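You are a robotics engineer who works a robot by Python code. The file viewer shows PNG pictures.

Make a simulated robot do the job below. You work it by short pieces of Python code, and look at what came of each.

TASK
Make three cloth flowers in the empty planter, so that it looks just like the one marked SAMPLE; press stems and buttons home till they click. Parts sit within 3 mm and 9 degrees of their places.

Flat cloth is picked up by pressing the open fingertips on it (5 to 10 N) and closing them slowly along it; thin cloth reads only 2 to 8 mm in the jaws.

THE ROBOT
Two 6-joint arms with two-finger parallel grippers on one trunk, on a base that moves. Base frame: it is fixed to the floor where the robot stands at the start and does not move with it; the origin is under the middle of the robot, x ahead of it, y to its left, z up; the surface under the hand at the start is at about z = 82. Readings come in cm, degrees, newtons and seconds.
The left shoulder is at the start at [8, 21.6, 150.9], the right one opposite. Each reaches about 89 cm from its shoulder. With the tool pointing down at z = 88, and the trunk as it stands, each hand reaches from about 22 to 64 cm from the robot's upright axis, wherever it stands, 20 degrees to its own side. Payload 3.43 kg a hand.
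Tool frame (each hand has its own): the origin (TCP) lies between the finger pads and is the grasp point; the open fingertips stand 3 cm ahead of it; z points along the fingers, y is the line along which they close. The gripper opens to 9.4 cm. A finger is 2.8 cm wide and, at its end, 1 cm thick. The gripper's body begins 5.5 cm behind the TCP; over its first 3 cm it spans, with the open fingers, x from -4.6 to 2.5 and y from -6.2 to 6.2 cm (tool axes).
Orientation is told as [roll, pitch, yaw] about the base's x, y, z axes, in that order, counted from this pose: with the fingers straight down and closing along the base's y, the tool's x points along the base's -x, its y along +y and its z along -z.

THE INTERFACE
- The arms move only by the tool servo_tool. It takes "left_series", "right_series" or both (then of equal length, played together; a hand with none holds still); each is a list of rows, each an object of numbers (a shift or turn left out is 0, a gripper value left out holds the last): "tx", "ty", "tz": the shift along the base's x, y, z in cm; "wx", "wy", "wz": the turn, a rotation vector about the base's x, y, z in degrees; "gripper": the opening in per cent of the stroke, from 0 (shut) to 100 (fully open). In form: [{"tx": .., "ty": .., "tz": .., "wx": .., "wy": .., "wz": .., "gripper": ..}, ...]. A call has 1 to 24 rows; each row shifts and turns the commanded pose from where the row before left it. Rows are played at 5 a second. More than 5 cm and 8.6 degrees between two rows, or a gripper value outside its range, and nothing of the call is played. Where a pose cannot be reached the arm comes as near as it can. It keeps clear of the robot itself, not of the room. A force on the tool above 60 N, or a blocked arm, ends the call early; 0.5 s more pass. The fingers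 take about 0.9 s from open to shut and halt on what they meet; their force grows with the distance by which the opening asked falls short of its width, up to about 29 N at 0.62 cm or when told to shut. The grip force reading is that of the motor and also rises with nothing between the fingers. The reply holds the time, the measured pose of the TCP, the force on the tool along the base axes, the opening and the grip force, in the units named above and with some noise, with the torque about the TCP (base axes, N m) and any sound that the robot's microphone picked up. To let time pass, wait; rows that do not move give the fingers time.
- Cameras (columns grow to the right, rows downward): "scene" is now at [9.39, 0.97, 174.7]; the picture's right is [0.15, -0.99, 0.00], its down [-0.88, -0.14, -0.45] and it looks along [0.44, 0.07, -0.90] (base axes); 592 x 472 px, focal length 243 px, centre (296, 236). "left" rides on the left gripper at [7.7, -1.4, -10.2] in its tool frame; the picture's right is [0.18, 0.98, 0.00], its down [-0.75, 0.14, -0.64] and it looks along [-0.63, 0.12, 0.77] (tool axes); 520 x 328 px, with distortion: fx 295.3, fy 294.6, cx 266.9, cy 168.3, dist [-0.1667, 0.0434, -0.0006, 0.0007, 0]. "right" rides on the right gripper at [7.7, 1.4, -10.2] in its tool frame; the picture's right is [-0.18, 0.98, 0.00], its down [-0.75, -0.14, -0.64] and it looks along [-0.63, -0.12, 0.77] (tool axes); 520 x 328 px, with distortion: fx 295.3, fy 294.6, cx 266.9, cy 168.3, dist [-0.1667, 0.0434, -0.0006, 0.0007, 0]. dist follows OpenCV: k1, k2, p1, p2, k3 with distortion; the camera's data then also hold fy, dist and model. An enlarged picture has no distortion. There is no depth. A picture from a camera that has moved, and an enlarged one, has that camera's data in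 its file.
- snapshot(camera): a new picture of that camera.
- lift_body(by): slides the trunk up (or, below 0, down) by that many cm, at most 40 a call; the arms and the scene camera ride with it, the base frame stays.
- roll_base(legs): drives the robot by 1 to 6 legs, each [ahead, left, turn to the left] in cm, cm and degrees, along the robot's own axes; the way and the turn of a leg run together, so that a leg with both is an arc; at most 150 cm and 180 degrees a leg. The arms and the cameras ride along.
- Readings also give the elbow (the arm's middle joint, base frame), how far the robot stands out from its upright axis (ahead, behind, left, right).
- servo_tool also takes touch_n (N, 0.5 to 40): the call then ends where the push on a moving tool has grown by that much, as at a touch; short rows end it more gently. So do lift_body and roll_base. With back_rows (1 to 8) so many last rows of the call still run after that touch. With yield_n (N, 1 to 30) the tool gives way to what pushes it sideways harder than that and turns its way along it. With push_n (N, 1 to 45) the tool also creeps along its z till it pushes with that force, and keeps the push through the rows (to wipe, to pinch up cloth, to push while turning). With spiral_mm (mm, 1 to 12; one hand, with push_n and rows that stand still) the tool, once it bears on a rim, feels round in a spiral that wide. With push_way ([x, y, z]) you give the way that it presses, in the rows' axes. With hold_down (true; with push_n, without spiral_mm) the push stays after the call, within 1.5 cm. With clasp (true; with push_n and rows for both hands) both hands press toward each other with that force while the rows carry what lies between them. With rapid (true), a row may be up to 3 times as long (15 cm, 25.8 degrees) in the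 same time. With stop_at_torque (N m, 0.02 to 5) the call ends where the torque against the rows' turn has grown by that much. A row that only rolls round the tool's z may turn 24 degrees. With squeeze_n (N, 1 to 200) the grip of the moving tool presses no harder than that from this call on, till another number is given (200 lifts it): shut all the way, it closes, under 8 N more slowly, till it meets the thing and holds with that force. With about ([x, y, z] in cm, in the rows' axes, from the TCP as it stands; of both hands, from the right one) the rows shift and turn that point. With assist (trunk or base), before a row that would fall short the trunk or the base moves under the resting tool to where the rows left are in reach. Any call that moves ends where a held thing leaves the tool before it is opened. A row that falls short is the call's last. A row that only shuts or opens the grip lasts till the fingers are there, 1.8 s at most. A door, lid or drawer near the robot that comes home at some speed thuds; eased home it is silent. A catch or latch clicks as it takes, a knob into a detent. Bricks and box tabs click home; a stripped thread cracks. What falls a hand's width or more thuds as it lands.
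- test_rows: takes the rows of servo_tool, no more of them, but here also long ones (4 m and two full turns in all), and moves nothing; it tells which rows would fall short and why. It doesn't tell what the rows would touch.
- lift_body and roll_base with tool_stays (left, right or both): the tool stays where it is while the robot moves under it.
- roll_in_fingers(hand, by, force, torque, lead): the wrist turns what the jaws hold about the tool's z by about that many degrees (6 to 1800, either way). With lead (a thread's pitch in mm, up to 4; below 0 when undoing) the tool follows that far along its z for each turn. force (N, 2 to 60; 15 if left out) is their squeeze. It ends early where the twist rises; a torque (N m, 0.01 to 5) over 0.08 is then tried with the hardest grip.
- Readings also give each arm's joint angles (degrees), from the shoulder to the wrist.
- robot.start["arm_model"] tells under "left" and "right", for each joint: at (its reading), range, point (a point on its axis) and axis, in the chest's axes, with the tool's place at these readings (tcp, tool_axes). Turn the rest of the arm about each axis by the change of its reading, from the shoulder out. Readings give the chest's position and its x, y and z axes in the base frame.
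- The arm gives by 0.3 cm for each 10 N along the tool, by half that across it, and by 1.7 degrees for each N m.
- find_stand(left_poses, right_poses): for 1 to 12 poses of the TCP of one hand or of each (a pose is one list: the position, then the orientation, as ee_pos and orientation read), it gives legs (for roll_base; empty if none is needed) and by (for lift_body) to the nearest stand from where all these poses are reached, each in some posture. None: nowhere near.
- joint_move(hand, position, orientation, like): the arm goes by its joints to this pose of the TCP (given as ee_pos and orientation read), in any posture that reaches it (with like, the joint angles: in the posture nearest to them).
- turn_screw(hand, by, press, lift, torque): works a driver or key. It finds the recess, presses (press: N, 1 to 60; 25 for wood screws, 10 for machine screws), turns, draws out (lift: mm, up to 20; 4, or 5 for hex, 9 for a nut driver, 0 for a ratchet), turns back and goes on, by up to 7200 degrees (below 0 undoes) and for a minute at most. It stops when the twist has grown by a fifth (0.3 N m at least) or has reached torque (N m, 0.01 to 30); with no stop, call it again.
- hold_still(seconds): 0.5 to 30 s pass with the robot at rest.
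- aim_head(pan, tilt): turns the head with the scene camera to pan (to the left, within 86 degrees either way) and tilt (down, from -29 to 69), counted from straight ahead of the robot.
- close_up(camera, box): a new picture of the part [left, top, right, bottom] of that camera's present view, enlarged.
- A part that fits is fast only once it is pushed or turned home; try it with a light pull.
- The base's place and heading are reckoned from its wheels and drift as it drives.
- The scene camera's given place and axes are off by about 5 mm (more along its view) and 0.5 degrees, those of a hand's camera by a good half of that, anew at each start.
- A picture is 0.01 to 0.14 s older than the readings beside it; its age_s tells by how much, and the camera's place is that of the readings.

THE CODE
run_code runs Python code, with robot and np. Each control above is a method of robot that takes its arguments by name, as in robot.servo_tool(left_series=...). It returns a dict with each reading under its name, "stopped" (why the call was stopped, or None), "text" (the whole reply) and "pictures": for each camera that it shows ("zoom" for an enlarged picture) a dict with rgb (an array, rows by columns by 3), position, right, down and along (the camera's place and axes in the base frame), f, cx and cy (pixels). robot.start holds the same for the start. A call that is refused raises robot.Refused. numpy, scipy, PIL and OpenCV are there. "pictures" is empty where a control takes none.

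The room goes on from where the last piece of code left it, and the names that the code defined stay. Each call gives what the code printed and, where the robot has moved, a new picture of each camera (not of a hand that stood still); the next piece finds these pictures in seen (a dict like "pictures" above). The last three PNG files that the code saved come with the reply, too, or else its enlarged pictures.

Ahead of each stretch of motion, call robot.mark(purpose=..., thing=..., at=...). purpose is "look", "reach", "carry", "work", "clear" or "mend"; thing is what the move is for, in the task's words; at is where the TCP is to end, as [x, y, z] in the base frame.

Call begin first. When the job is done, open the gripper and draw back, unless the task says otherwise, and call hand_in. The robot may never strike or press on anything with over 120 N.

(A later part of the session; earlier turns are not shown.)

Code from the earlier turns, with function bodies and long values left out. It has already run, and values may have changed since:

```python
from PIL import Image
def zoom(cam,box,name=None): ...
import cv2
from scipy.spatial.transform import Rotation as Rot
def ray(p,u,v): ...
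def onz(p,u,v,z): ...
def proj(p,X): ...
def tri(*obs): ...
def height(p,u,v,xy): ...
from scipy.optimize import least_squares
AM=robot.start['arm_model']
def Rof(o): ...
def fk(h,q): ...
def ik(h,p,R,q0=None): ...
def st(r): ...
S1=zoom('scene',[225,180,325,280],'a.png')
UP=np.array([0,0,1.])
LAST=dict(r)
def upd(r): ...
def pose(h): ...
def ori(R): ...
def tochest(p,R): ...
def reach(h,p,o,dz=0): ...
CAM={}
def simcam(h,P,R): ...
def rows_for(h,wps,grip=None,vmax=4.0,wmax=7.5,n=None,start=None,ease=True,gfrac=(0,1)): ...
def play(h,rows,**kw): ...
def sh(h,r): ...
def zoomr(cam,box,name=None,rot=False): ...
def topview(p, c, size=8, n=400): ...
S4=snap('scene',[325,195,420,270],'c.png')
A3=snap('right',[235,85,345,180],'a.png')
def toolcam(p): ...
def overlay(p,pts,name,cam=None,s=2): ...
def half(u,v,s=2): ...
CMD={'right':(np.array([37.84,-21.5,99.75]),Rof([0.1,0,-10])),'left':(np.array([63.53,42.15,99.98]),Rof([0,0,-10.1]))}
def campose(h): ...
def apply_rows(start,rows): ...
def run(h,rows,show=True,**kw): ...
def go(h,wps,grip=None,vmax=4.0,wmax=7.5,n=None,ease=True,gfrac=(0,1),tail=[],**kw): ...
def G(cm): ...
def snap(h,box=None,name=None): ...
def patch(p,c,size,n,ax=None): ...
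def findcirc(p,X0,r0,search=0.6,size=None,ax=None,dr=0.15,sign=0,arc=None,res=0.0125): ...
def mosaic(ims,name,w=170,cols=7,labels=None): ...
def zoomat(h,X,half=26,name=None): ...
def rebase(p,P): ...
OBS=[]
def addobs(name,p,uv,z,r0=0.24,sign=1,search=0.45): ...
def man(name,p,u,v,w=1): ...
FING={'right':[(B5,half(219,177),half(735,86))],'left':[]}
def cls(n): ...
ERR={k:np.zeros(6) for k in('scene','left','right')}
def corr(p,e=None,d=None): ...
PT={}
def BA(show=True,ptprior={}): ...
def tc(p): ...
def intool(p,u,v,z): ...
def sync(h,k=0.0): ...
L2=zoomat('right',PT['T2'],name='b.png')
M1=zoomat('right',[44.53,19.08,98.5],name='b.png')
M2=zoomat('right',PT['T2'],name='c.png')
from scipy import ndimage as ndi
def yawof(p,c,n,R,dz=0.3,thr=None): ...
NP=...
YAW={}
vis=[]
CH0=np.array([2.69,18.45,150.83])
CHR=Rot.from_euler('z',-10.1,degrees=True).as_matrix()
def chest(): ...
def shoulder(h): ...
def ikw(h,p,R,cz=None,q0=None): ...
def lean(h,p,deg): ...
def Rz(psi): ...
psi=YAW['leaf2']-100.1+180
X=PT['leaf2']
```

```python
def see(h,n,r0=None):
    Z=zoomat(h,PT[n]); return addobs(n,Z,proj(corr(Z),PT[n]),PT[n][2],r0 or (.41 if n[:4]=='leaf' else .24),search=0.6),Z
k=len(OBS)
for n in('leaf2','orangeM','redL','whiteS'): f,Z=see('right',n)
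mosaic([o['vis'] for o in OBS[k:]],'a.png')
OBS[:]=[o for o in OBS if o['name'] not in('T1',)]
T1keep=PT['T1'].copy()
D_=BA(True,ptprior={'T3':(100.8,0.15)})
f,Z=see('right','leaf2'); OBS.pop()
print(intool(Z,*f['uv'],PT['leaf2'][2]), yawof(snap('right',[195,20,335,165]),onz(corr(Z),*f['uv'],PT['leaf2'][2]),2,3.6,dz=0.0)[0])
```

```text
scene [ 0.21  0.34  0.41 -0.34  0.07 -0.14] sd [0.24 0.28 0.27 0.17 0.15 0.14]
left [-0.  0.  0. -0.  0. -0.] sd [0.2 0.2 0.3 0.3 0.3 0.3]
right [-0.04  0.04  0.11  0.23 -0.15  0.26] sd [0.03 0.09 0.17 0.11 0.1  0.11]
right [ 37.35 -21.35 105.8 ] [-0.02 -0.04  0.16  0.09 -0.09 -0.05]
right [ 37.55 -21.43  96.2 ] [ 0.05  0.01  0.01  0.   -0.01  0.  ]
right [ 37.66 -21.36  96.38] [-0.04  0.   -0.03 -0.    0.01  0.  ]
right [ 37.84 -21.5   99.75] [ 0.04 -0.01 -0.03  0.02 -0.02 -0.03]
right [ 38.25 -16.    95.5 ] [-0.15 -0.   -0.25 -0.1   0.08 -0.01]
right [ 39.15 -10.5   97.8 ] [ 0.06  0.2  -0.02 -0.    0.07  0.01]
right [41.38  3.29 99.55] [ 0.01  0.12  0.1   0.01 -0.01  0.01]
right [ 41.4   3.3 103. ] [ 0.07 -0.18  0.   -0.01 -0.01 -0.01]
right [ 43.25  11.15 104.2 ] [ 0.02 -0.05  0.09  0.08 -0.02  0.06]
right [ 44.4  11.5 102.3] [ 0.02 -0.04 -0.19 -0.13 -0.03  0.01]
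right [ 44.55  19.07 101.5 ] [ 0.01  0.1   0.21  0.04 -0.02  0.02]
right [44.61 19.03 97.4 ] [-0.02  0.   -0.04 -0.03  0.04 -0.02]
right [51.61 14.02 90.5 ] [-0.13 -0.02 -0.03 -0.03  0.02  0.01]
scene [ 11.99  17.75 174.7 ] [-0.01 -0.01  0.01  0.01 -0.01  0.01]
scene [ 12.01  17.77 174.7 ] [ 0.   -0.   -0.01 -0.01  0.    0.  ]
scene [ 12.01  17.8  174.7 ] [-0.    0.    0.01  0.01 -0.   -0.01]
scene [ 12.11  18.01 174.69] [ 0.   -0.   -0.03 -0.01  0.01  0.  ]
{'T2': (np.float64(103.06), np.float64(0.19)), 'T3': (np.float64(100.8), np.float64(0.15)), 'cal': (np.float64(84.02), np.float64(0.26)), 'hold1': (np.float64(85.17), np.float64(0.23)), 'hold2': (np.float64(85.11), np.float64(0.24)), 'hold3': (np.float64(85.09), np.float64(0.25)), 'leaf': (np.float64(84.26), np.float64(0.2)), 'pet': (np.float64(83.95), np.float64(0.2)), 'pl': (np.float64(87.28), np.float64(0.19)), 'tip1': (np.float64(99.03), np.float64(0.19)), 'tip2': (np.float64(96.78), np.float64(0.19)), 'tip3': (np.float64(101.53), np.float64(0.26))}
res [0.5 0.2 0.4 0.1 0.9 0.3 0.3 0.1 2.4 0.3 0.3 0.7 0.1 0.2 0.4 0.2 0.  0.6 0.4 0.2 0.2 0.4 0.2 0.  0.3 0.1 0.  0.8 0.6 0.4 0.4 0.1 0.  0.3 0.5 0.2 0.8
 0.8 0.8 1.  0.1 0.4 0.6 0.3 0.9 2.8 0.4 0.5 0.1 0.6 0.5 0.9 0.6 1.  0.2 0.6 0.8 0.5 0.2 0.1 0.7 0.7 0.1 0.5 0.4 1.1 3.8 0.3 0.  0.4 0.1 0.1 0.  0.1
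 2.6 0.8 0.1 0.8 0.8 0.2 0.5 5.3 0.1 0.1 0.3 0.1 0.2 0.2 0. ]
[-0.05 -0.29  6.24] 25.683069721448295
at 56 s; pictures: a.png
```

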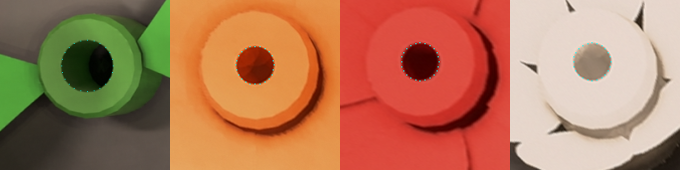

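```python
def yawof(p,c,n,R,dz=0.3,col=None):
    c=np.array(c,float)+[0,0,dz]; N=300; size=2*R+1.6
    im,_,_=patch(corr(p),c,size,N); f=im.astype(float)
    yy,xx=np.mgrid[:N,:N]; rr=np.hypot(xx-N/2+.5,yy-N/2+.5)*size/N
    if n in(2,5): m=(f[...,1]-np.maximum(f[...,0],f[...,2]))>18
    else:
        ref=np.median(f[(rr>0.95)&(rr<0.7*R)],0); ch=lambda a:a/(a.sum(-1,keepdims=True)+1e-6)
        m=(np.linalg.norm(ch(f)-ch(ref),axis=-1)<0.09)&(f.max(2)>0.68*ref.max())
    m&=rr<R+0.6; m|=rr<0.95; L,_=ndi.label(m); m=ndi.binary_fill_holes(L==L[N//2,N//2])
    cy,cx=ndi.center_of_mass(m); z=((xx-cx)-1j*(yy-cy))[m]
    a=np.degrees(np.angle((np.abs(z)**2*np.exp(1j*n*np.angle(z))).sum()))/n
    vis=im.copy(); vis[m^ndi.binary_erosion(m)]=(255,0,255)
    for k in range(n):
        t=np.radians(a+360*k/n); cv2.line(vis,(int(cx),int(cy)),(int(cx+R/size*N*np.cos(t)),int(cy-R/size*N*np.sin(t))),(0,255,255),1)
    return a,vis
X=onz(corr(Z),*f['uv'],PT['leaf2'][2])
a,v=yawof(snap('right',[195,20,335,165]),X,2,3.6,dz=0.3); print(a,X); Image.fromarray(v).save('b.png')
assert abs(a-13.7)<4
sync('right')
r=go('right',[([X[0],X[1],88.5],Rz(a-100.1+180)),([X[0],X[1],86.6],None)],grip=2.6,vmax=1.5)
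r=run('right',[G(0),{}])
N2=snap('right',[225,60,315,150],'a.png')
```

```text
13.559672404396547 [51.9  14.05 84.26]
t 56.8 right [51.93, 14.01, 86.49] [0.2, 0.0, 93.7] F [-1.0, -0.7, 1.0] open 2.6 g 0.0 chest [2.6, 18.44, 150.81]  []
   cmd [51.9  14.05 86.6 ] [ 0.    0.   93.46] cam [51.86 13.87 86.48] [ 0.09 -0.07 93.62]
t 58.0 right [51.75, 13.81, 86.41] [0.2, 0.0, 93.7] F [0.2, 1.3, -0.3] open 1.45 g 29.2 chest [2.59, 18.43, 150.81]  []
   cmd [51.9  14.05 86.6 ] [ 0.    0.   93.46] cam [51.75 13.77 86.58] [ 0.03 -0.09 93.69]
at 58 s; pictures: scene, right, b.png, a.png
```

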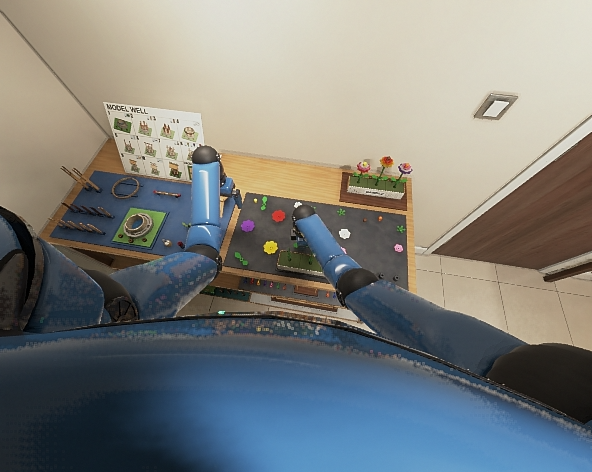

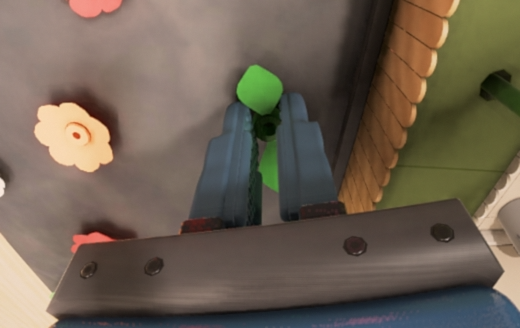

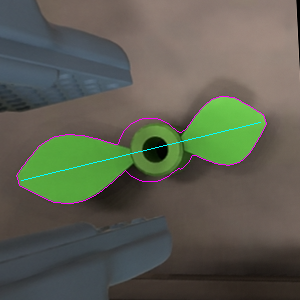

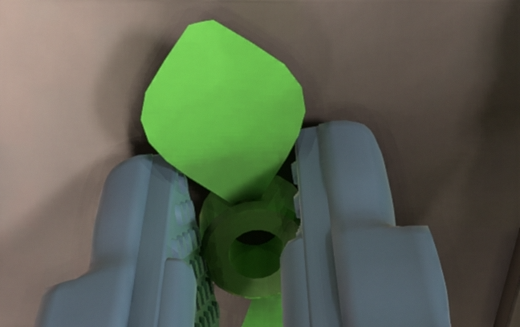

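```python
def snap(h,box=None,name=None):
    p=robot.snapshot(camera=h)['pictures'][h] if box is None else zoom(h,box)
    if h in('left','right'):
        p['hand']=h; p['Pc']=CMD[h][0].copy(); p['pos_read']=p['position'].copy(); p['P_read']=pose(h)[0]
        M=np.array([p['right'],p['down'],p['along']]).T
        p['R']=Rot.from_matrix(M@CAM[h]['R'].T).as_matrix()
        p['P']=(p['Pc']+p['P_read']+p['pos_read']-p['R']@CAM[h]['t'])/3
        p['position']=p['P']+p['R']@CAM[h]['t']
    if name: Image.fromarray(p['rgb']).save(name)
    return p
EX,EY,EZ=np.eye(3)
def inhand(h,z,r0,x0=0,name=None,**k):
    Z=snap(h,[225,95,310,150]); T=tc(Z)
    f=findcirc(T,[x0,0,z],r0,ax=(EY,-EX),**k); return f,Z
sync('right',0.3)
robot.mark(purpose='carry',thing='leaves',at=[45.6,2.5,104.6])
p0=CMD['right'][0]; Rt=lean('right',PT['T3'],2)@Rz(78.9)
r=go('right',[(p0+[0.2,0,5],None),([51.3,12,98],Rz(88)),([48,5,103.7],Rt),([45.8,2.5,104.7],Rt)],vmax=3.5)
f,Z=inhand('right',2.25,0.41,search=0.4,sign=1); print(f['X'],f['r']); mosaic([f['vis']],'a.png',w=300)
O1=zoomat('right',PT['T3'],name='b.png'); O2=zoomat('right',PT['T2'],name='c.png')
```

```text
t 60.5 right [45.71, 2.46, 104.88] [-1.9, -0.8, 79.0] F [0.0, 1.0, -0.6] open 1.45 g 29.4 chest [2.57, 18.47, 150.75]  []
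   cmd [ 45.8   2.5 104.7] [-1.84 -0.79 78.91] cam [ 45.79   2.34 104.93] [-2.02 -0.81 79.05]
[-0.2   0.06  2.25] 0.28518382731375125
at 60 s; pictures: scene, right, a.png, b.png, c.png
```

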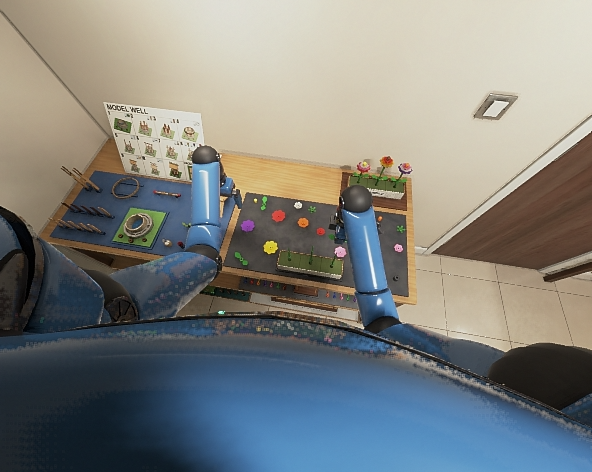

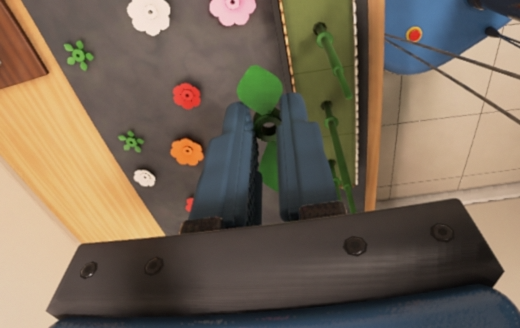

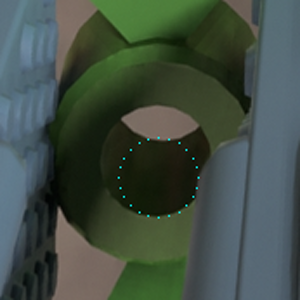

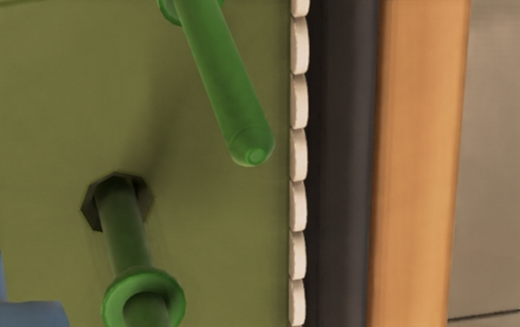

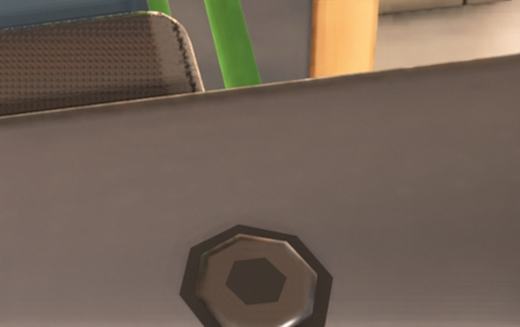

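```python
man('T3',O1,256,156,.7)
k=len(OBS)
for n in('redS','orangeM','cal1','cal2','whiteS'): see('right',n)
D_=BA(False); print({n:PT[n] for n in('T2','T3','h2','h3','redS','cal1','leaf2')})
def aim(h,p,tipuv,ztip,hole_tool,Rt,dz):
    """TCP command that puts the hole's axis point (tool coords) dz above the tip, by the same picture's pose"""
    tip=onz(corr(p),*tipuv,ztip)+(CMD[h][0]-p['P'])*np.array([0.5,0.5,0.5])
    return tip+[0,0,dz]-Rt@np.array(hole_tool),tip
hb=np.array([-0.075,0.05,3.4])
tgt,tip=aim('right',O1,(256,156),PT['T3'][2],hb,Rt,0.45); print(tgt,tip)
robot.mark(purpose='carry',thing='leaves',at=[tip[0],tip[1],95.6])
r=go('right',[(tgt,Rt)],vmax=2.0)
O3=snap('right',[225,60,315,170],'a.png')
Rv=Rz(78.9); t2=tip+[0,0,-2.0]-Rv@hb
r=go('right',[(t2,Rv)],vmax=0.6,ease=False,touch_n=2.5)
O4=snap('right',[225,95,310,165],'b.png')
```

```text
{'T2': array([ 43.12,  11.1 , 102.99]), 'T3': array([ 41.57,   3.32, 100.76]), 'h2': array([43.07, 11.13, 87.22]), 'h3': array([41.54,  3.31, 87.22]), 'redS': array([57.94,  5.95, 83.88]), 'cal1': array([68.93,  8.97, 83.91]), 'leaf2': array([51.8, 14. , 84.2])}
[ 41.55   3.19 104.54] [ 41.63   3.3  100.69]
t 61.5 right [41.47, 3.23, 104.35] [-1.9, -0.8, 79.1] F [-0.4, -0.3, 0.1] open 1.45 g 29.0 chest [2.62, 18.49, 150.75]  []
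   cmd [ 41.55   3.19 104.54] [-1.84 -0.79 78.91] cam [ 41.46   3.21 104.39] [-1.91 -0.76 79.18]
t 62.8 right [41.61, 3.35, 102.25] [-0.2, 0.2, 79.0] F [-0.5, 0.2, 0.6] open 1.45 g 29.0 chest [2.61, 18.47, 150.75]  []
   cmd [ 41.66   3.21 102.09] [ 0.   0.  78.9] cam [ 41.59   3.26 102.11] [-0.09  0.17 79.02]
at 63 s; pictures: scene, right, a.png, b.png
```

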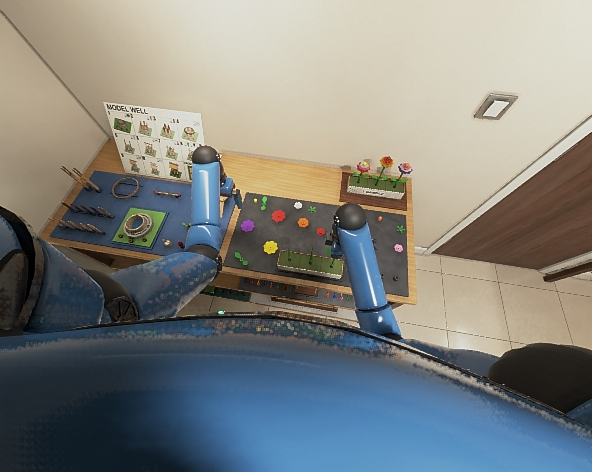

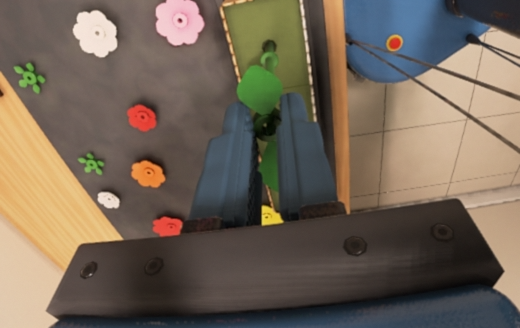

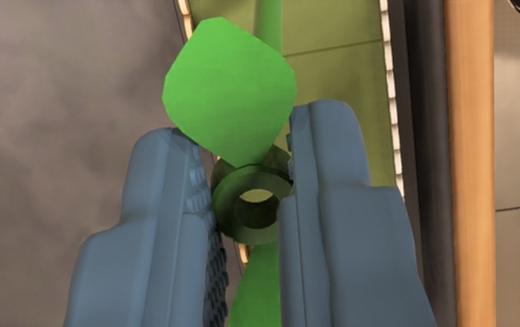

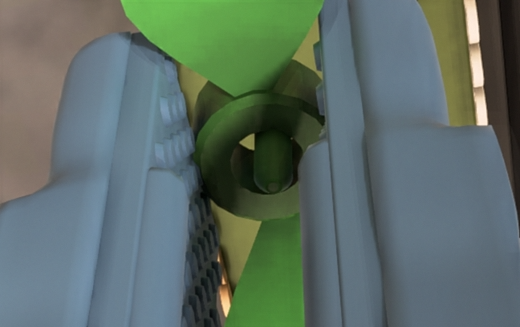

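```python
T=tc(O4); a=onz(T,273,186,1.39); b=onz(T,268,161,2.25); print(a,b)
d=a-b; d[2]=0; d=O4['R']@d; d[2]=0; print(d)
p0=CMD['right'][0]
r=go('right',[(p0+d-[0,0,0.8],None),(np.r_[(p0+d)[:2],95.6],None)],vmax=0.7,ease=False,touch_n=4)
O5=snap('right',[215,50,325,190],'a.png')
```

```text
[0.17 0.14 1.39] [-0.06  0.05  2.25]
[-0.13 -0.21  0.  ]
t 65.8 right [41.45, 3.06, 95.52] [-0.1, -0.1, 79.1] F [1.1, 2.0, 1.6] open 1.45 g 29.4 chest [2.61, 18.5, 150.81]  []
   cmd [41.53  3.   95.6 ] [ 0.   0.  78.9] cam [41.47  2.94 95.62] [-0.13 -0.06 79.07]
at 66 s; pictures: scene, right, a.png
```

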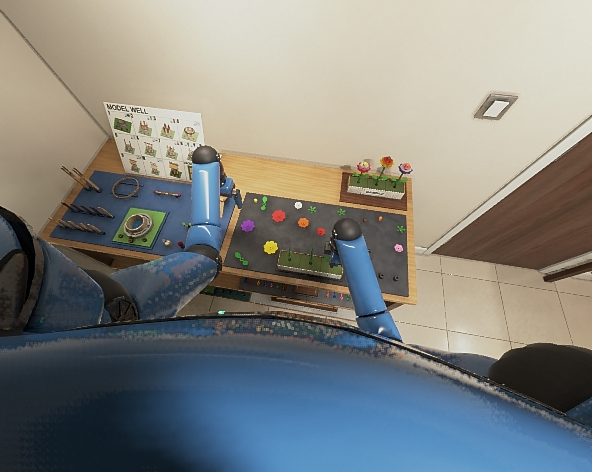

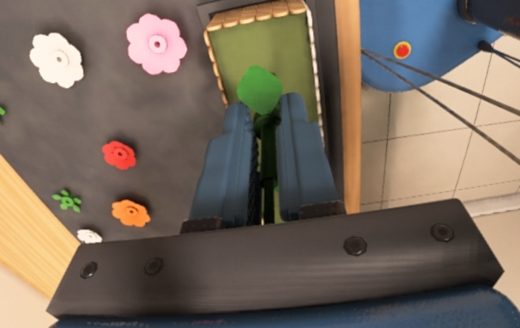

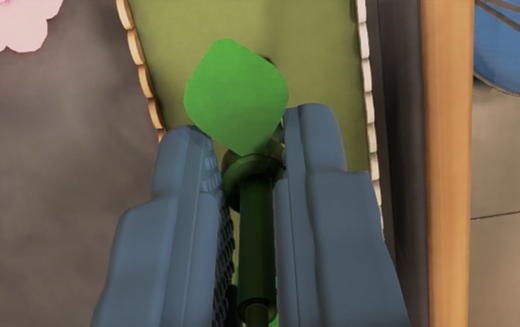

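```python
robot.mark(purpose='clear',thing='leaves',at=[41.55,3.2,104])
r=run('right',[dict(tx=0.05,ty=0.12),G(2.4),{}])
r=go('right',[([41.55,3.2,101.5],None)],vmax=2.5)
O6=snap('right',[195,10,345,150],'a.png')
a,v=yawof(O6,[41.55,3.3,91.5],2,3.6); print(a); Image.fromarray(v).save('b.png')
```

```text
t 66.9 right [41.46, 3.05, 95.48] [-0.1, 0.0, 79.1] F [0.0, -0.7, 0.8] open 2.46 g 0.1 chest [2.62, 18.55, 150.89]  []
   cmd [41.58  3.12 95.6 ] [ 0.   0.  78.9] cam [41.49  2.93 95.59] [-0.13 -0.05 79.07]
t 68.2 right [41.39, 3.09, 101.42] [-0.1, -0.1, 79.1] F [0.5, -0.7, 0.9] open 2.46 g 0.1 chest [2.62, 18.54, 150.89]  []
   cmd [ 41.55   3.2  101.5 ] [ 0.   0.  78.9] cam [ 41.42   3.03 101.56] [-0.19 -0.1  79.09]
-0.9594744358577263
at 68 s; pictures: scene, right, a.png, b.png
```

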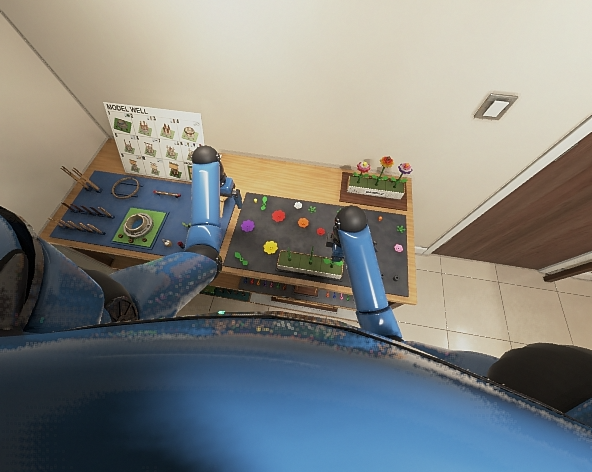

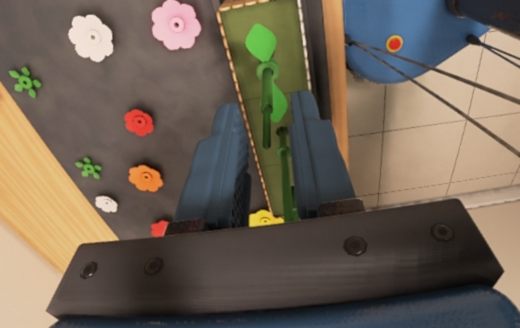

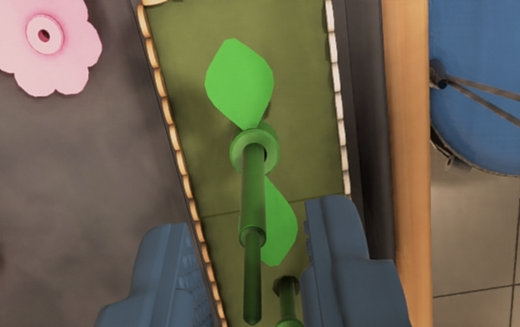

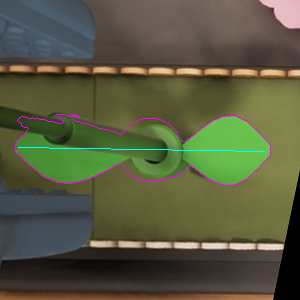

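```python
man('T3',O6,252,320,.5)
def go2(wl,wr,gl=None,gr=None,vmax=4.0,wmax=7.5,gfl=(0,1),gfr=(0,1)):
    a=rows_for('left',wl,gl,vmax,wmax,start=CMD['left']); b=rows_for('right',wr,gr,vmax,wmax,start=CMD['right']); n=max(len(a),len(b))
    a=rows_for('left',wl,gl,vmax,wmax,n=n,start=CMD['left'],gfrac=gfl); b=rows_for('right',wr,gr,vmax,wmax,n=n,start=CMD['right'],gfrac=gfr)
    assert len(a)==len(b)
    for i in range(0,n,24):
        r=upd(robot.servo_tool(left_series=a[i:i+24],right_series=b[i:i+24]))
        if r['stopped']: break
    for h,rows in(('left',a),('right',b)):
        CMD[h]=campose(h) if r['stopped'] else apply_rows(CMD[h],rows); sh(h,r); cp=campose(h); print('   cmd',CMD[h][0],ori(CMD[h][1]),'cam',cp[0],ori(cp[1]))
    return r
def lift(by,**k):
    z0=LAST['trunk travel left (down, up)'][1]; r=upd(robot.lift_body(by=by,**k)); dz=-(r['trunk travel left (down, up)'][1]-z0)
    for h in('left','right'):
        if k.get('tool_stays') not in(h,'both'): CMD[h]=(CMD[h][0]+[0,0,dz],CMD[h][1])
    print('lift',dz,r['trunk travel left (down, up)'],r['left_ee_pos'],r['right_ee_pos'],r['stopped']); return r
# the left camera's mount, from its resting readings
p=robot.snapshot(camera='left')['pictures']['left']; print(ori(campose('left')[1]),LAST['left_orientation'])
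sync('right',0.4); sync('left',0.0)
X=PT['cal3']; Y=PT['leaf3']
print(ikw('right',[X[0],X[1],86.3],Rz(-20),cz=141.8),ikw('left',[Y[0],Y[1],103],Rz(-136)))
robot.mark(purpose='reach',thing='calyx',at=[X[0],X[1],86.6])
r=go2([([Y[0],Y[1],103],Rz(-136))],[([41.6,2.6,104.0],None),([44,-4,104],Rz(62)),([X[0],X[1],99.5],Rz(-20))],gl=3.0,gr=2.8,wmax=8,gfr=(.5,1))
r=lift(-9)
Q1=snap('right',[215,45,325,135],'a.png')
```

```text
[ -0.05   0.08 -10.12] [0.0, 0.0, -10.1]
(array([ 14.44,  41.14,   0.  ,  36.93,  -0.01, -78.09,  -4.54]), np.float64(3.2944005264530584e-14)) (array([   9.63,   -3.77,    0.  ,  116.85,    0.  , -113.1 , -135.53]), np.float64(5.2441941764079496e-14))
t 72.8 left [46.18, 38.22, 103.04] [-0.3, 0.0, -136.0] F [-0.5, 0.9, 0.1] open 2.98 g 0.1 chest [2.62, 18.52, 150.89]  []
   cmd [ 46.29  38.02 103.  ] [   0.    0. -136.] cam [ 46.38  38.25 102.85] [  -0.3     0.02 -136.  ]
t 72.8 right [58.48, -27.92, 99.23] [0.1, 0.1, -20.2] F [0.6, 0.4, 0.0] open 2.82 g 0.1 chest [2.62, 18.52, 150.89]  []
   cmd [ 58.55 -27.83  99.5 ] [  0.   0. -20.] cam [ 58.44 -27.82  99.34] [  0.    0.  -20.3]
lift -9.0 [-75.0, 9.0] [46.25, 38.25, 94.08] [58.4, -27.83, 90.33] None
at 74 s; pictures: scene, right, left, a.png
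```

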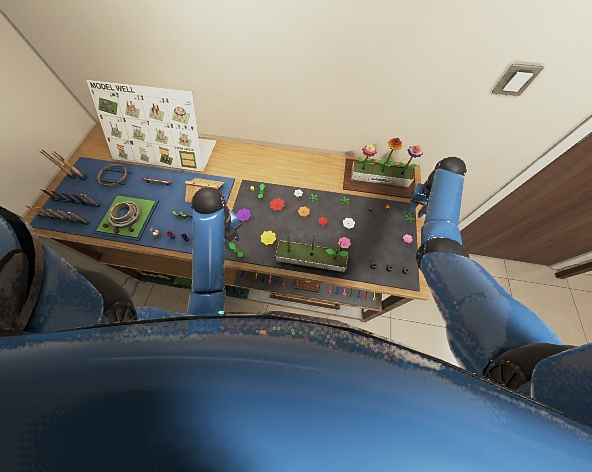

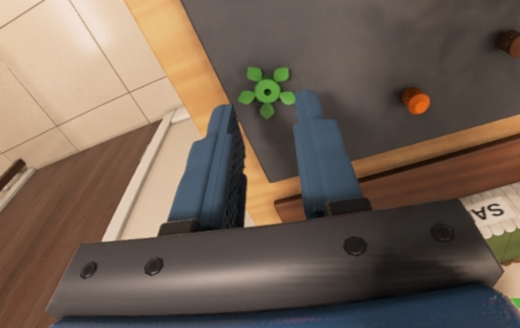

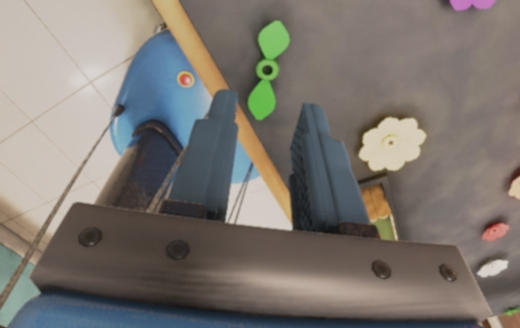

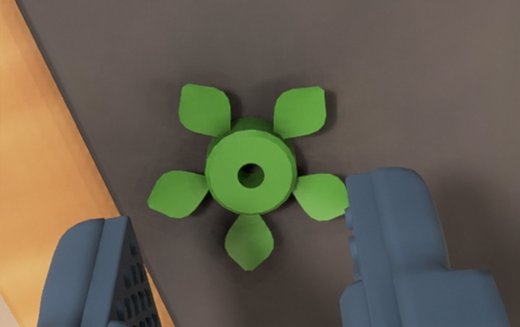

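```python
k=len(OBS)
f,Z=see('right','cal3')
for n in('leaf3','yellowL','redS','whiteM'): see('left',n)
mosaic([o['vis'] for o in OBS[k:]],'a.png')
LF=snap('left',[195,75,345,165]); overlay(LF,[[1.33,y,3] for y in(-1.64,1.64)],'b.png',toolcam(LF))
QB=snap('right',[385,20,520,125],'c.png')
```

```text
at 74 s; pictures: a.png, b.png, c.png
```

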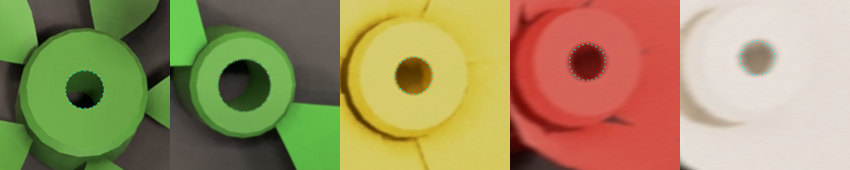

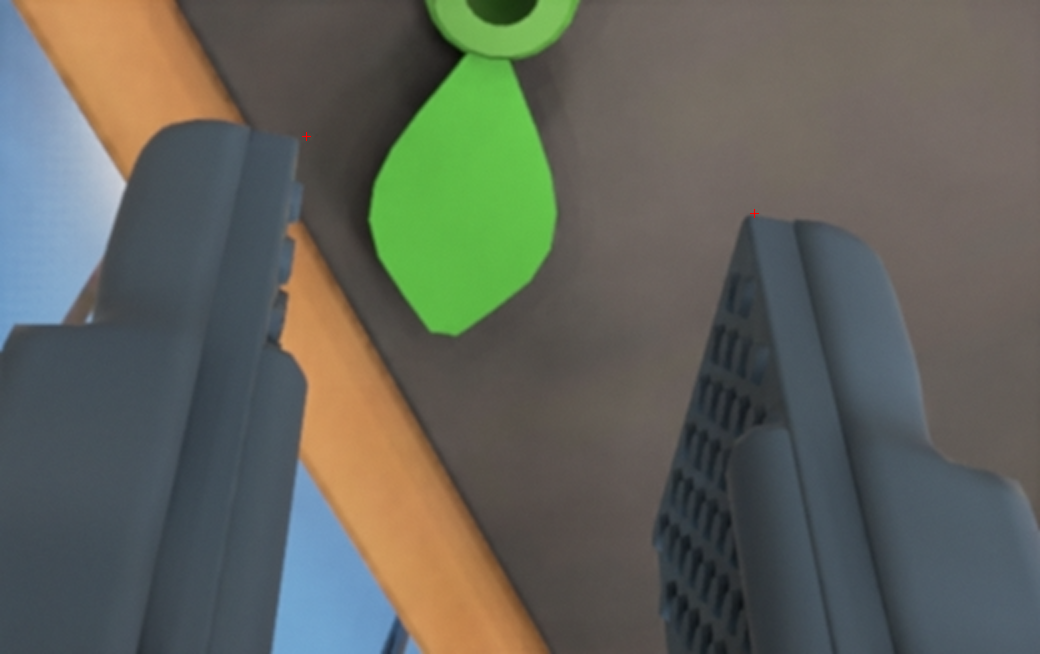

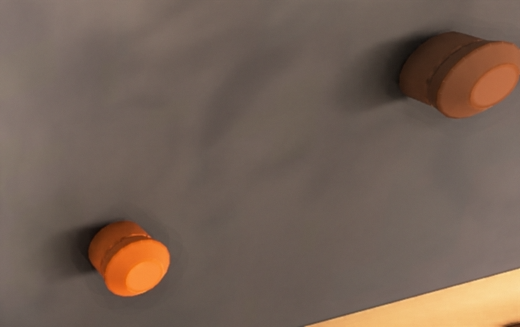

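```python
FING['left'].append((LF,half(299,139),half(749,215)))
man('obut',QB,143,275,.5); man('obut',S4,345,144,.4); man('obut',A3,403,294,.4); man('bbut',QB,495,86,.4); man('bbut',S4,249,155,.4)
D_=BA(False); print(ERR,{n:PT[n] for n in('T2','T3','cal3','leaf3','obut','bbut','redS')})
def locate(h,n,r0=None,z=None):
    Z=zoomat(h,PT[n],half=30); z=PT[n][2] if z is None else z; X0=PT[n].copy(); X0[2]=z
    f=findcirc(corr(Z),X0,r0 or (.41 if n[:4]=='leaf' else .24),search=0.6,sign=1)
    return f['X'],Z,f
X,Z,f=locate('right','cal3'); a,v=yawof(Q1,X,5,1.9,dz=0); print(X,a,Z['P'],CMD['right'][0])
tgt=X+(CMD['right'][0]-Z['P'])
robot.mark(purpose='reach',thing='calyx',at=[tgt[0],tgt[1],86.4])
r=go('right',[([tgt[0],tgt[1],87.8],None)],grip=2.1,vmax=1.5)
r=go('right',[([tgt[0],tgt[1],85.9],None)],vmax=0.25,ease=False,touch_n=3)
Q2=snap('right',[215,65,325,165],'a.png')
```

```text
{'scene': array([ 0.23,  0.3 ,  0.46, -0.36,  0.05, -0.17]), 'left': array([ 0.08, -0.06,  0.2 , -0.07, -0.2 ,  0.21]), 'right': array([-0.04,  0.02,  0.22,  0.21, -0.12,  0.23])} {'T2': array([ 43.14,  11.1 , 102.94]), 'T3': array([ 41.59,   3.31, 100.7 ]), 'cal3': array([ 58.51, -27.82,  83.93]), 'leaf3': array([46.28, 38.04, 84.14]), 'obut': array([ 63.86, -19.88,  84.5 ]), 'bbut': array([ 63.09, -13.16,  84.67]), 'redS': array([57.97,  5.95, 83.82])}
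[ 58.49 -27.82  83.93] -4.146104484135568 [ 58.45 -27.78  90.39] [ 58.55 -27.83  90.5 ]
t 75.6 right [58.52, -27.78, 87.71] [0.1, -0.1, -20.2] F [-0.4, -0.2, 1.0] open 2.14 g 0.1 chest [2.74, 18.37, 141.97]  []
   cmd [ 58.59 -27.87  87.8 ] [  0.   0. -20.] cam [ 58.48 -27.82  87.82] [ -0.08  -0.01 -20.32]
t 77.3 right [58.51, -27.77, 86.61] [0.1, -0.1, -20.2] F [0.1, -0.2, 1.5] open 2.14 g 0.0 chest [2.76, 18.35, 141.97] STOP:stopped in row 6 (right hand): the force on the tool changed by as much as was asked; the commanded pose now lies on the row's line, as far along as the tool got []
   cmd [ 58.45 -27.79  86.61] [ -0.06  -0.12 -20.25] cam [ 58.45 -27.79  86.61] [ -0.06  -0.12 -20.25]
    ["stopped in row 6 (right hand): the force on the tool changed by as much as was asked; the commanded pose now lies on the row's line, as far along as the tool got"]
at 77 s; pictures: scene, right, a.png
```

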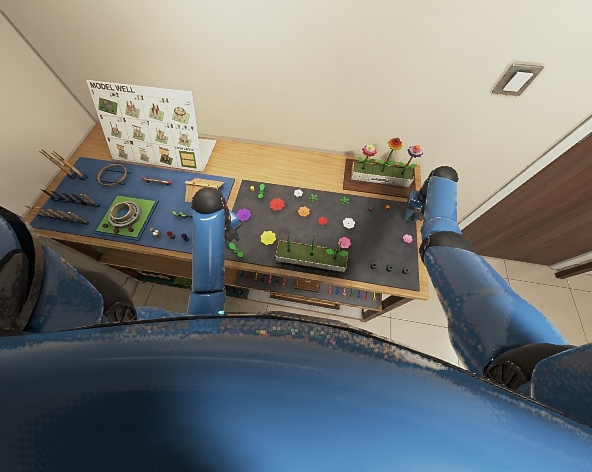

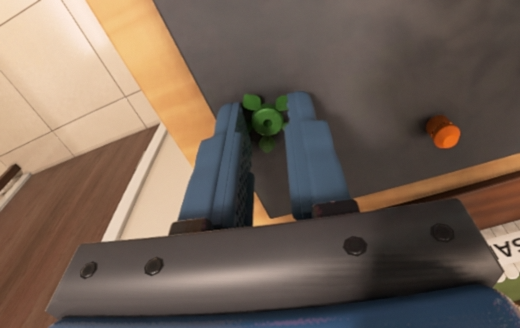

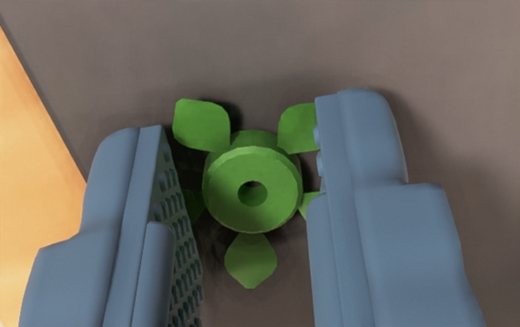

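```python
r=run('right',[dict(tz=0.03,**G(0)),{}])
Q3=snap('right',[225,85,310,160],'a.png')
```

```text
t 78.3 right [58.46, -27.75, 86.6] [0.0, -0.1, -20.2] F [-0.5, -1.3, 0.5] open 0.0 g 21.1 chest [2.72, 18.37, 141.97]  []
   cmd [ 58.45 -27.79  86.64] [ -0.06  -0.12 -20.25] cam [ 58.41 -27.77  86.59] [ -0.07  -0.09 -20.26]
at 78 s; pictures: scene, right, a.png
```

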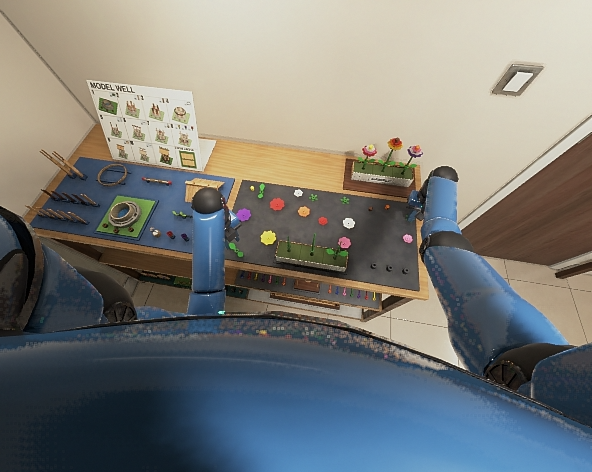

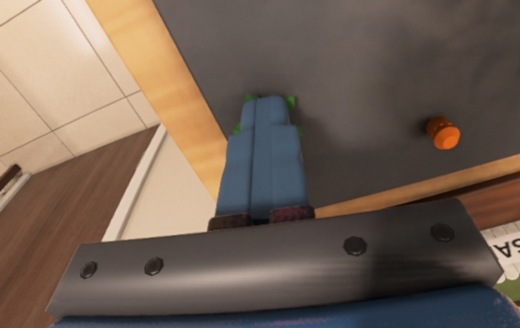

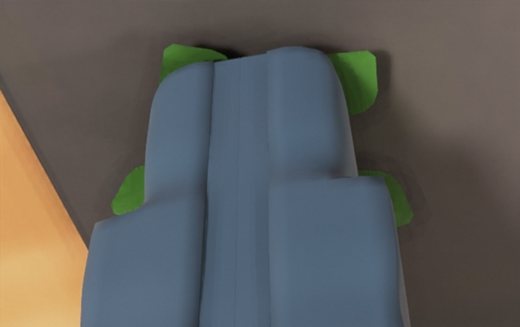

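```python
X=PT['cal3']; p0=CMD['right'][0]
Rg=Rof([0,-2.5,-14.2]); c=np.array([58.5,-27.8,83.05])-0.17*Rg[:,1]
robot.mark(purpose='mend',thing='calyx',at=(c-3*Rg[:,2]).tolist())
r=run('right',[dict(tz=0.5),G(4.8)],show=False)
r=go('right',[(c-3*Rg[:,2]+[0,0,0.8],Rg)],n=2)
Q4=snap('right',[195,65,345,165],'a.png')
r=go('right',[(c-3*Rg[:,2],Rg)],vmax=0.4,ease=False,touch_n=3)
Q5=snap('right',[195,65,345,165],'b.png')
```

```text
t 80.2 right [58.3, -27.89, 86.94] [0.2, -2.2, -14.1] F [-0.2, 0.1, -1.2] open 4.79 g 0.2 chest [2.72, 18.36, 141.97]  []
   cmd [ 58.33 -27.93  86.85] [  0.   -2.5 -14.2] cam [ 58.38 -27.93  87.01] [  0.13  -2.34 -14.17]
t 81.0 right [58.44, -27.82, 86.0] [0.2, -2.1, -14.2] F [-0.6, 0.1, -0.3] open 4.79 g 0.1 chest [2.74, 18.35, 141.97]  []
   cmd [ 58.33 -27.93  86.05] [  0.   -2.5 -14.2] cam [ 58.43 -27.84  86.05] [  0.    -2.22 -14.17]
at 81 s; pictures: scene, right, a.png, b.png
```

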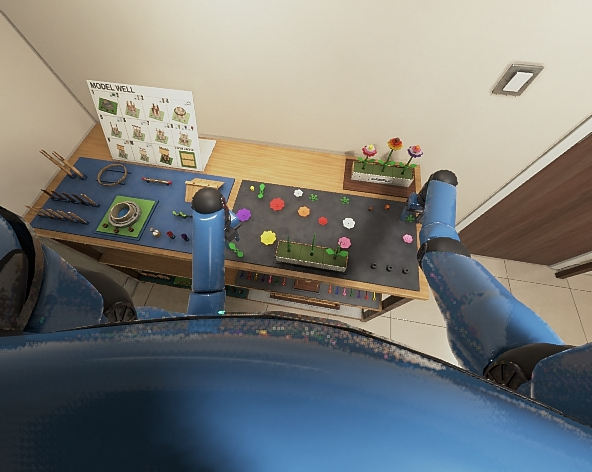

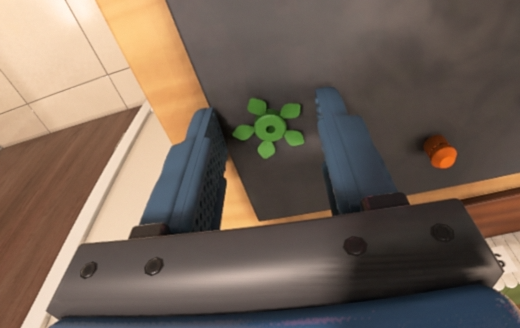

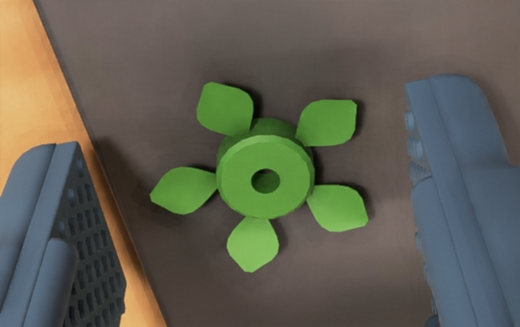

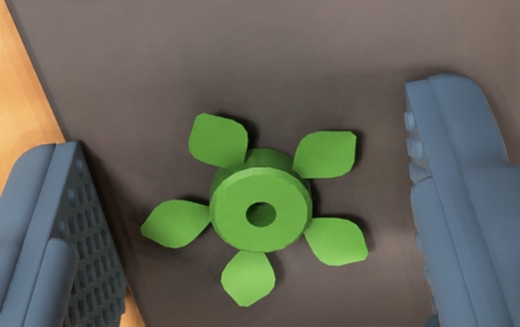

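```python
robot.mark(purpose='reach',thing='calyx',at=CMD['right'][0].tolist())
r=run('right',[G(0),{}],squeeze_n=8)
Q6=snap('right',[195,65,345,165],'a.png')
```

```text
t 82.8 right [58.47, -27.85, 86.03] [0.1, -2.1, -14.2] F [0.0, 0.0, 0.5] open 3.43 g 8.0 chest [2.73, 18.36, 141.97]  []
   cmd [ 58.33 -27.93  86.05] [  0.   -2.5 -14.2] cam [ 58.46 -27.87  86.08] [  0.    -2.18 -14.18]
at 83 s; pictures: scene, right, a.png
```

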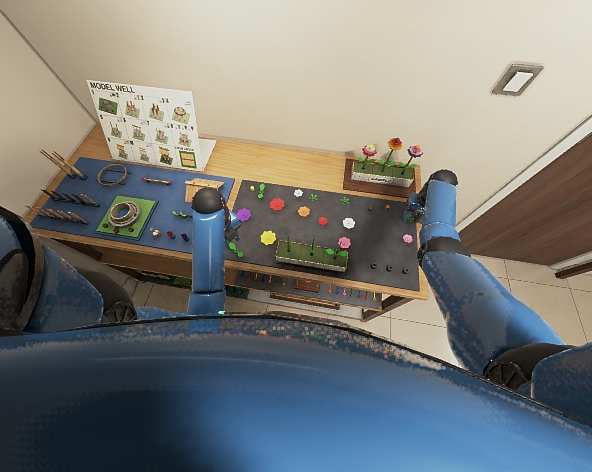

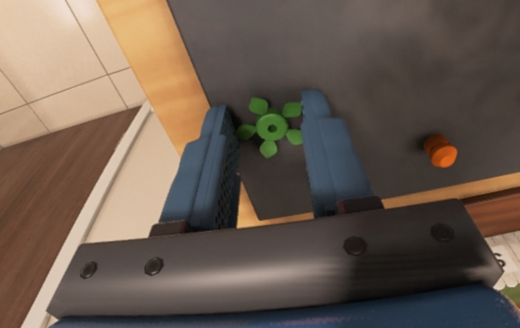

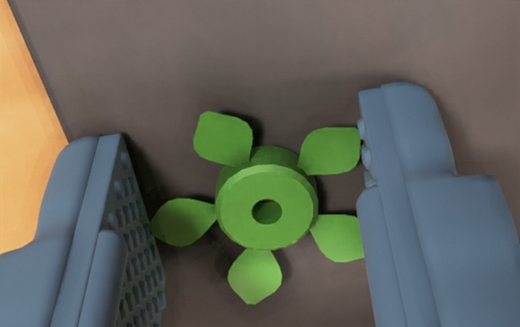

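```python
for p,uv in((Q1,(250,175)),(Q2,(252,193)),(Q4,(265,181)),(Q5,(261,214)),(Q6,(267,211))):
    c=corr(p); X0=onz(c,*uv,83.93); f=findcirc(c,X0,0.24,search=0.15,sign=1); g=findcirc(c,X0,0.7,search=0.1,dr=0.08)
    rel=f['X']-p['P']
    print('hole by cmd',p['Pc']+rel,'by read',p['P_read']+rel,'by cam',p['pos_read']-p['R']@CAM['right']['t']+rel,'r',round(f['r'],3),round(g['r'],3))
```

```text
hole by cmd [ 58.58 -27.87  84.04] by read [ 58.43 -27.86  83.87] by cam [ 58.44 -27.72  83.87] r 0.231 0.788
hole by cmd [ 58.43 -27.79  83.93] by read [ 58.48 -27.77  83.93] by cam [ 58.43 -27.79  83.93] r 0.231 0.722
hole by cmd [ 58.46 -27.75  83.85] by read [ 58.43 -27.7   83.94] by cam [ 58.51 -27.74  84.01] r 0.23 0.784
hole by cmd [ 58.44 -27.84  83.95] by read [ 58.55 -27.73  83.9 ] by cam [ 58.54 -27.75  83.94] r 0.231 0.782
hole by cmd [ 58.45 -27.74  83.93] by read [ 58.58 -27.66  83.91] by cam [ 58.58 -27.69  83.96] r 0.231 0.782
at 83 s; pictures: none, as the robot has not moved
```

```python
PSIREF=-1.0
def Rg_(psi,pitch): return Rof([0,-pitch,psi])
def measure_held(h,ztop,x0=0.0,y0=0.0,r0=0.235,search=0.5):
    b=snap(h); u,v=proj(tc(b),[x0,y0,ztop]); Z=snap(h,[int(u-40),int(v-25),int(u+40),int(v+25)])
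    f=findcirc(tc(Z),[x0,y0,ztop],r0,ax=(EY,-EX),search=search,sign=1,dr=0.06); return f
def findtip(h,T,search=0.35):
    Z=zoomat(h,PT[T],half=25); f=findcirc(corr(Z),PT[T],0.075,search=search,sign=-1,dr=0.1,res=0.006); f['Z']=Z; return f
def prehover(h,T,R,hb,back,dz=0.5):
    fw=-R[:,0].copy(); fw[2]=0; fw/=np.linalg.norm(fw)
    return PT[T]+fw*back+[0,0,dz]-R@hb
robot.mark(purpose='carry',thing='calyx',at=[42.8,3.1,104.1])
r=lift(9); sync('right',0.5)
Rp=Rg_(-14.2+3.1,2.5); hb=np.array([-0.03,0.2,2.87])
tg=prehover('right','T3',Rp,hb,1.4); print(tg)
r=go('right',[([53,-12,101.5],None),(tg+[2.5,-1.5,0.1],Rp),(tg,Rp)])
fh=measure_held('right',2.12,0,0.2); ft=findtip('right','T3'); print(fh['X'],fh['r'],ft['X'],ft['r'])
mosaic([fh['vis'],ft['vis']],'a.png',w=300); Image.fromarray(ft['Z']['rgb']).save('b.png')
```

```text
lift 8.9 [-84.0, 0.0] [46.17, 38.21, 102.89] [58.41, -27.86, 95.03] None
[ 42.78   2.88 104.07]
t 87.2 right [42.82, 2.69, 104.18] [-0.2, -2.6, -11.2] F [-0.9, -0.3, -0.5] open 3.43 g 7.9 chest [2.56, 18.47, 150.76]  []
   cmd [ 42.78   2.88 104.07] [  0.   -2.5 -11.1] cam [ 42.7    2.64 104.11] [ -0.19  -2.59 -11.16]
[0.01 0.21 2.12] 0.2298946705236885 [ 41.67   3.38 100.7 ] 0.06446418545117925
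at 87 s; pictures: scene, right, left, a.png, b.png
```

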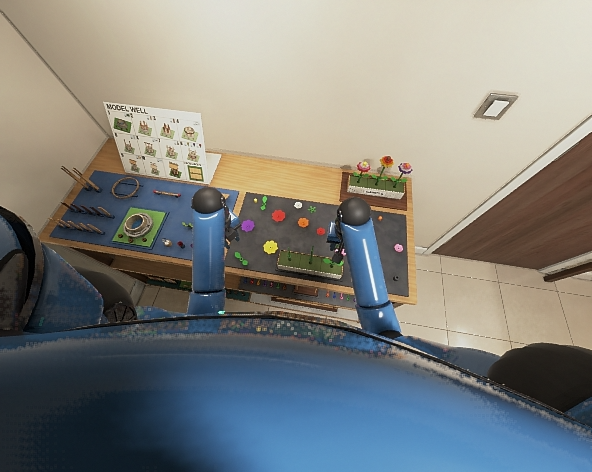

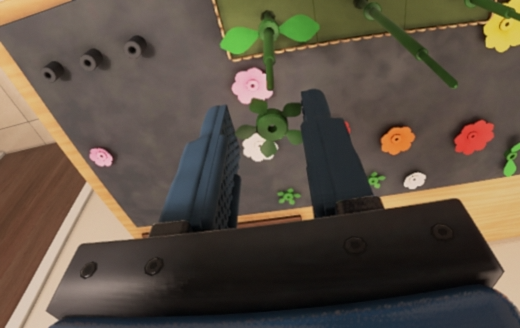

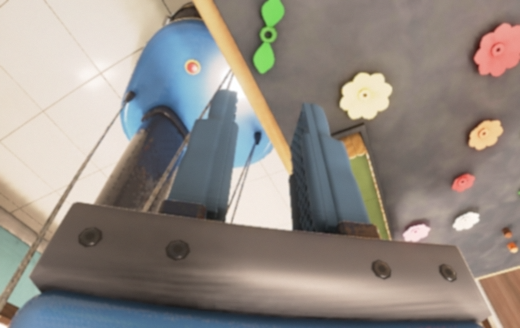

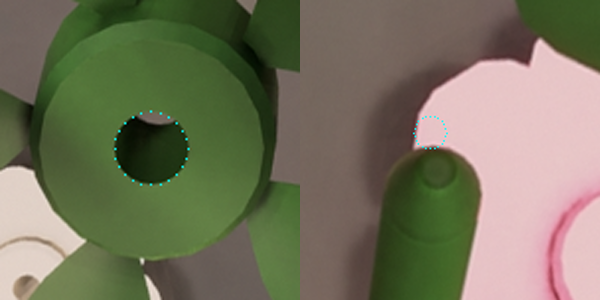

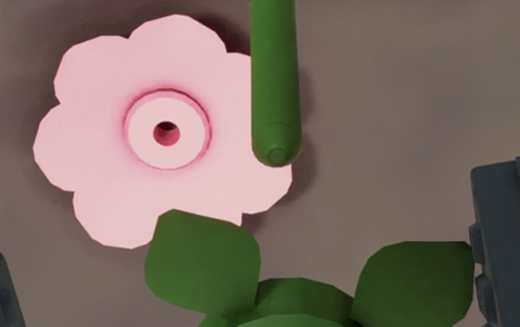

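```python
def plan_over(h,Z,tipuv,ztip,hole_top,hh,dz=0.4):
    """command position with the held hole's lower end dz above the tip (same orientation)"""
    tip=onz(corr(Z),*tipuv,ztip); hole=Z['P']+Z['R']@hole_top-[0,0,hh]
    d=tip+[0,0,dz]-hole
    return Z['P']+d,tip,d
def est(h):
    return (CMD[h][0]+pose(h)[0]+campose(h)[0])/3
Z=ft['Z']; want,tip,d=plan_over('right',Z,(277,155),PT['T3'][2],fh['X'],0.75); print(want,tip,d)
robot.mark(purpose='carry',thing='calyx',at=[want[0],want[1],100.0])
r=go('right',[(CMD['right'][0]+d,None)],vmax=1.0)
print('est-want',est('right')-want)
Q7=snap('right',[225,45,320,150],'a.png')
```

```text
[ 41.39   3.2  103.97] [ 41.52   3.38 100.7 ] [-1.37  0.46 -0.15]
t 88.1 right [41.34, 3.24, 103.93] [-0.1, -2.6, -11.1] F [-0.7, 0.0, -0.1] open 3.43 g 8.3 chest [2.57, 18.46, 150.77]  []
   cmd [ 41.4    3.34 103.92] [  0.   -2.5 -11.1] cam [ 41.23   3.23 104.04] [ -0.21  -2.5  -11.2 ]
est-want [-0.07  0.07 -0.01]
at 88 s; pictures: scene, right, a.png
```

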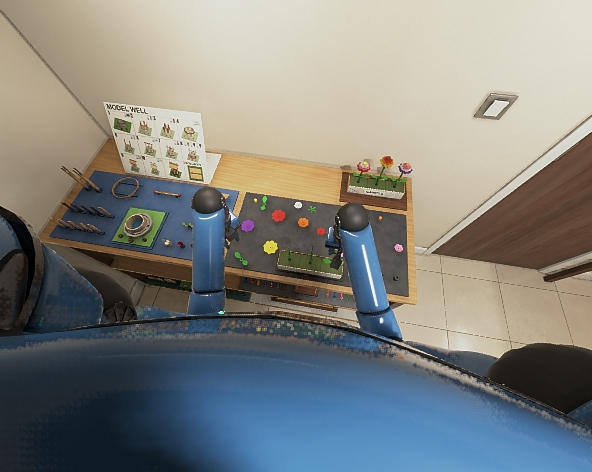

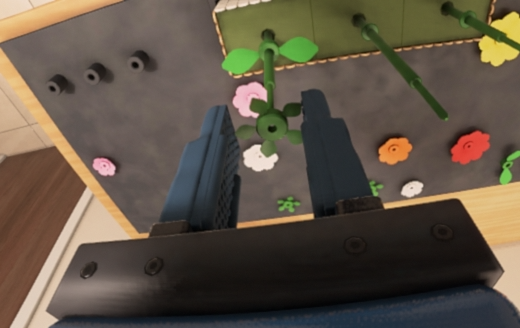

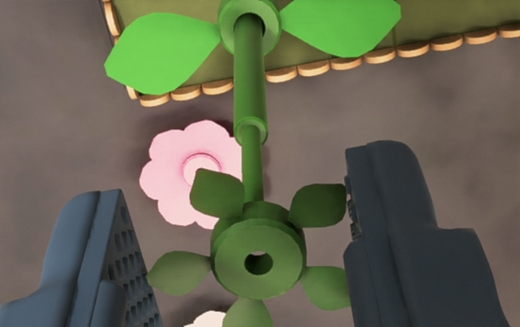

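```python
c=corr(Q7); hole=Q7['P']+Q7['R']@fh['X']; print('hole',hole,'shoulder',onz(c,251,131,97.05),'pin',height(c,253,200,hole))
print(proj(c,[[hole[0],hole[1],z] for z in(100.7,99.5,97.05,91.4)]))
s=onz(c,251,131,97.05); d=s-hole; d[2]=0; print(d)
```

```text
hole [ 41.44   3.45 101.84] shoulder [41.5   3.37 97.05] pin [41.42  3.4  99.87]
[[257.03 225.07]
 [255.8  189.32]
 [253.68 127.41]
 [250.12  23.65]]
[ 0.05 -0.08  0.  ]
at 88 s; pictures: none, as the robot has not moved
```

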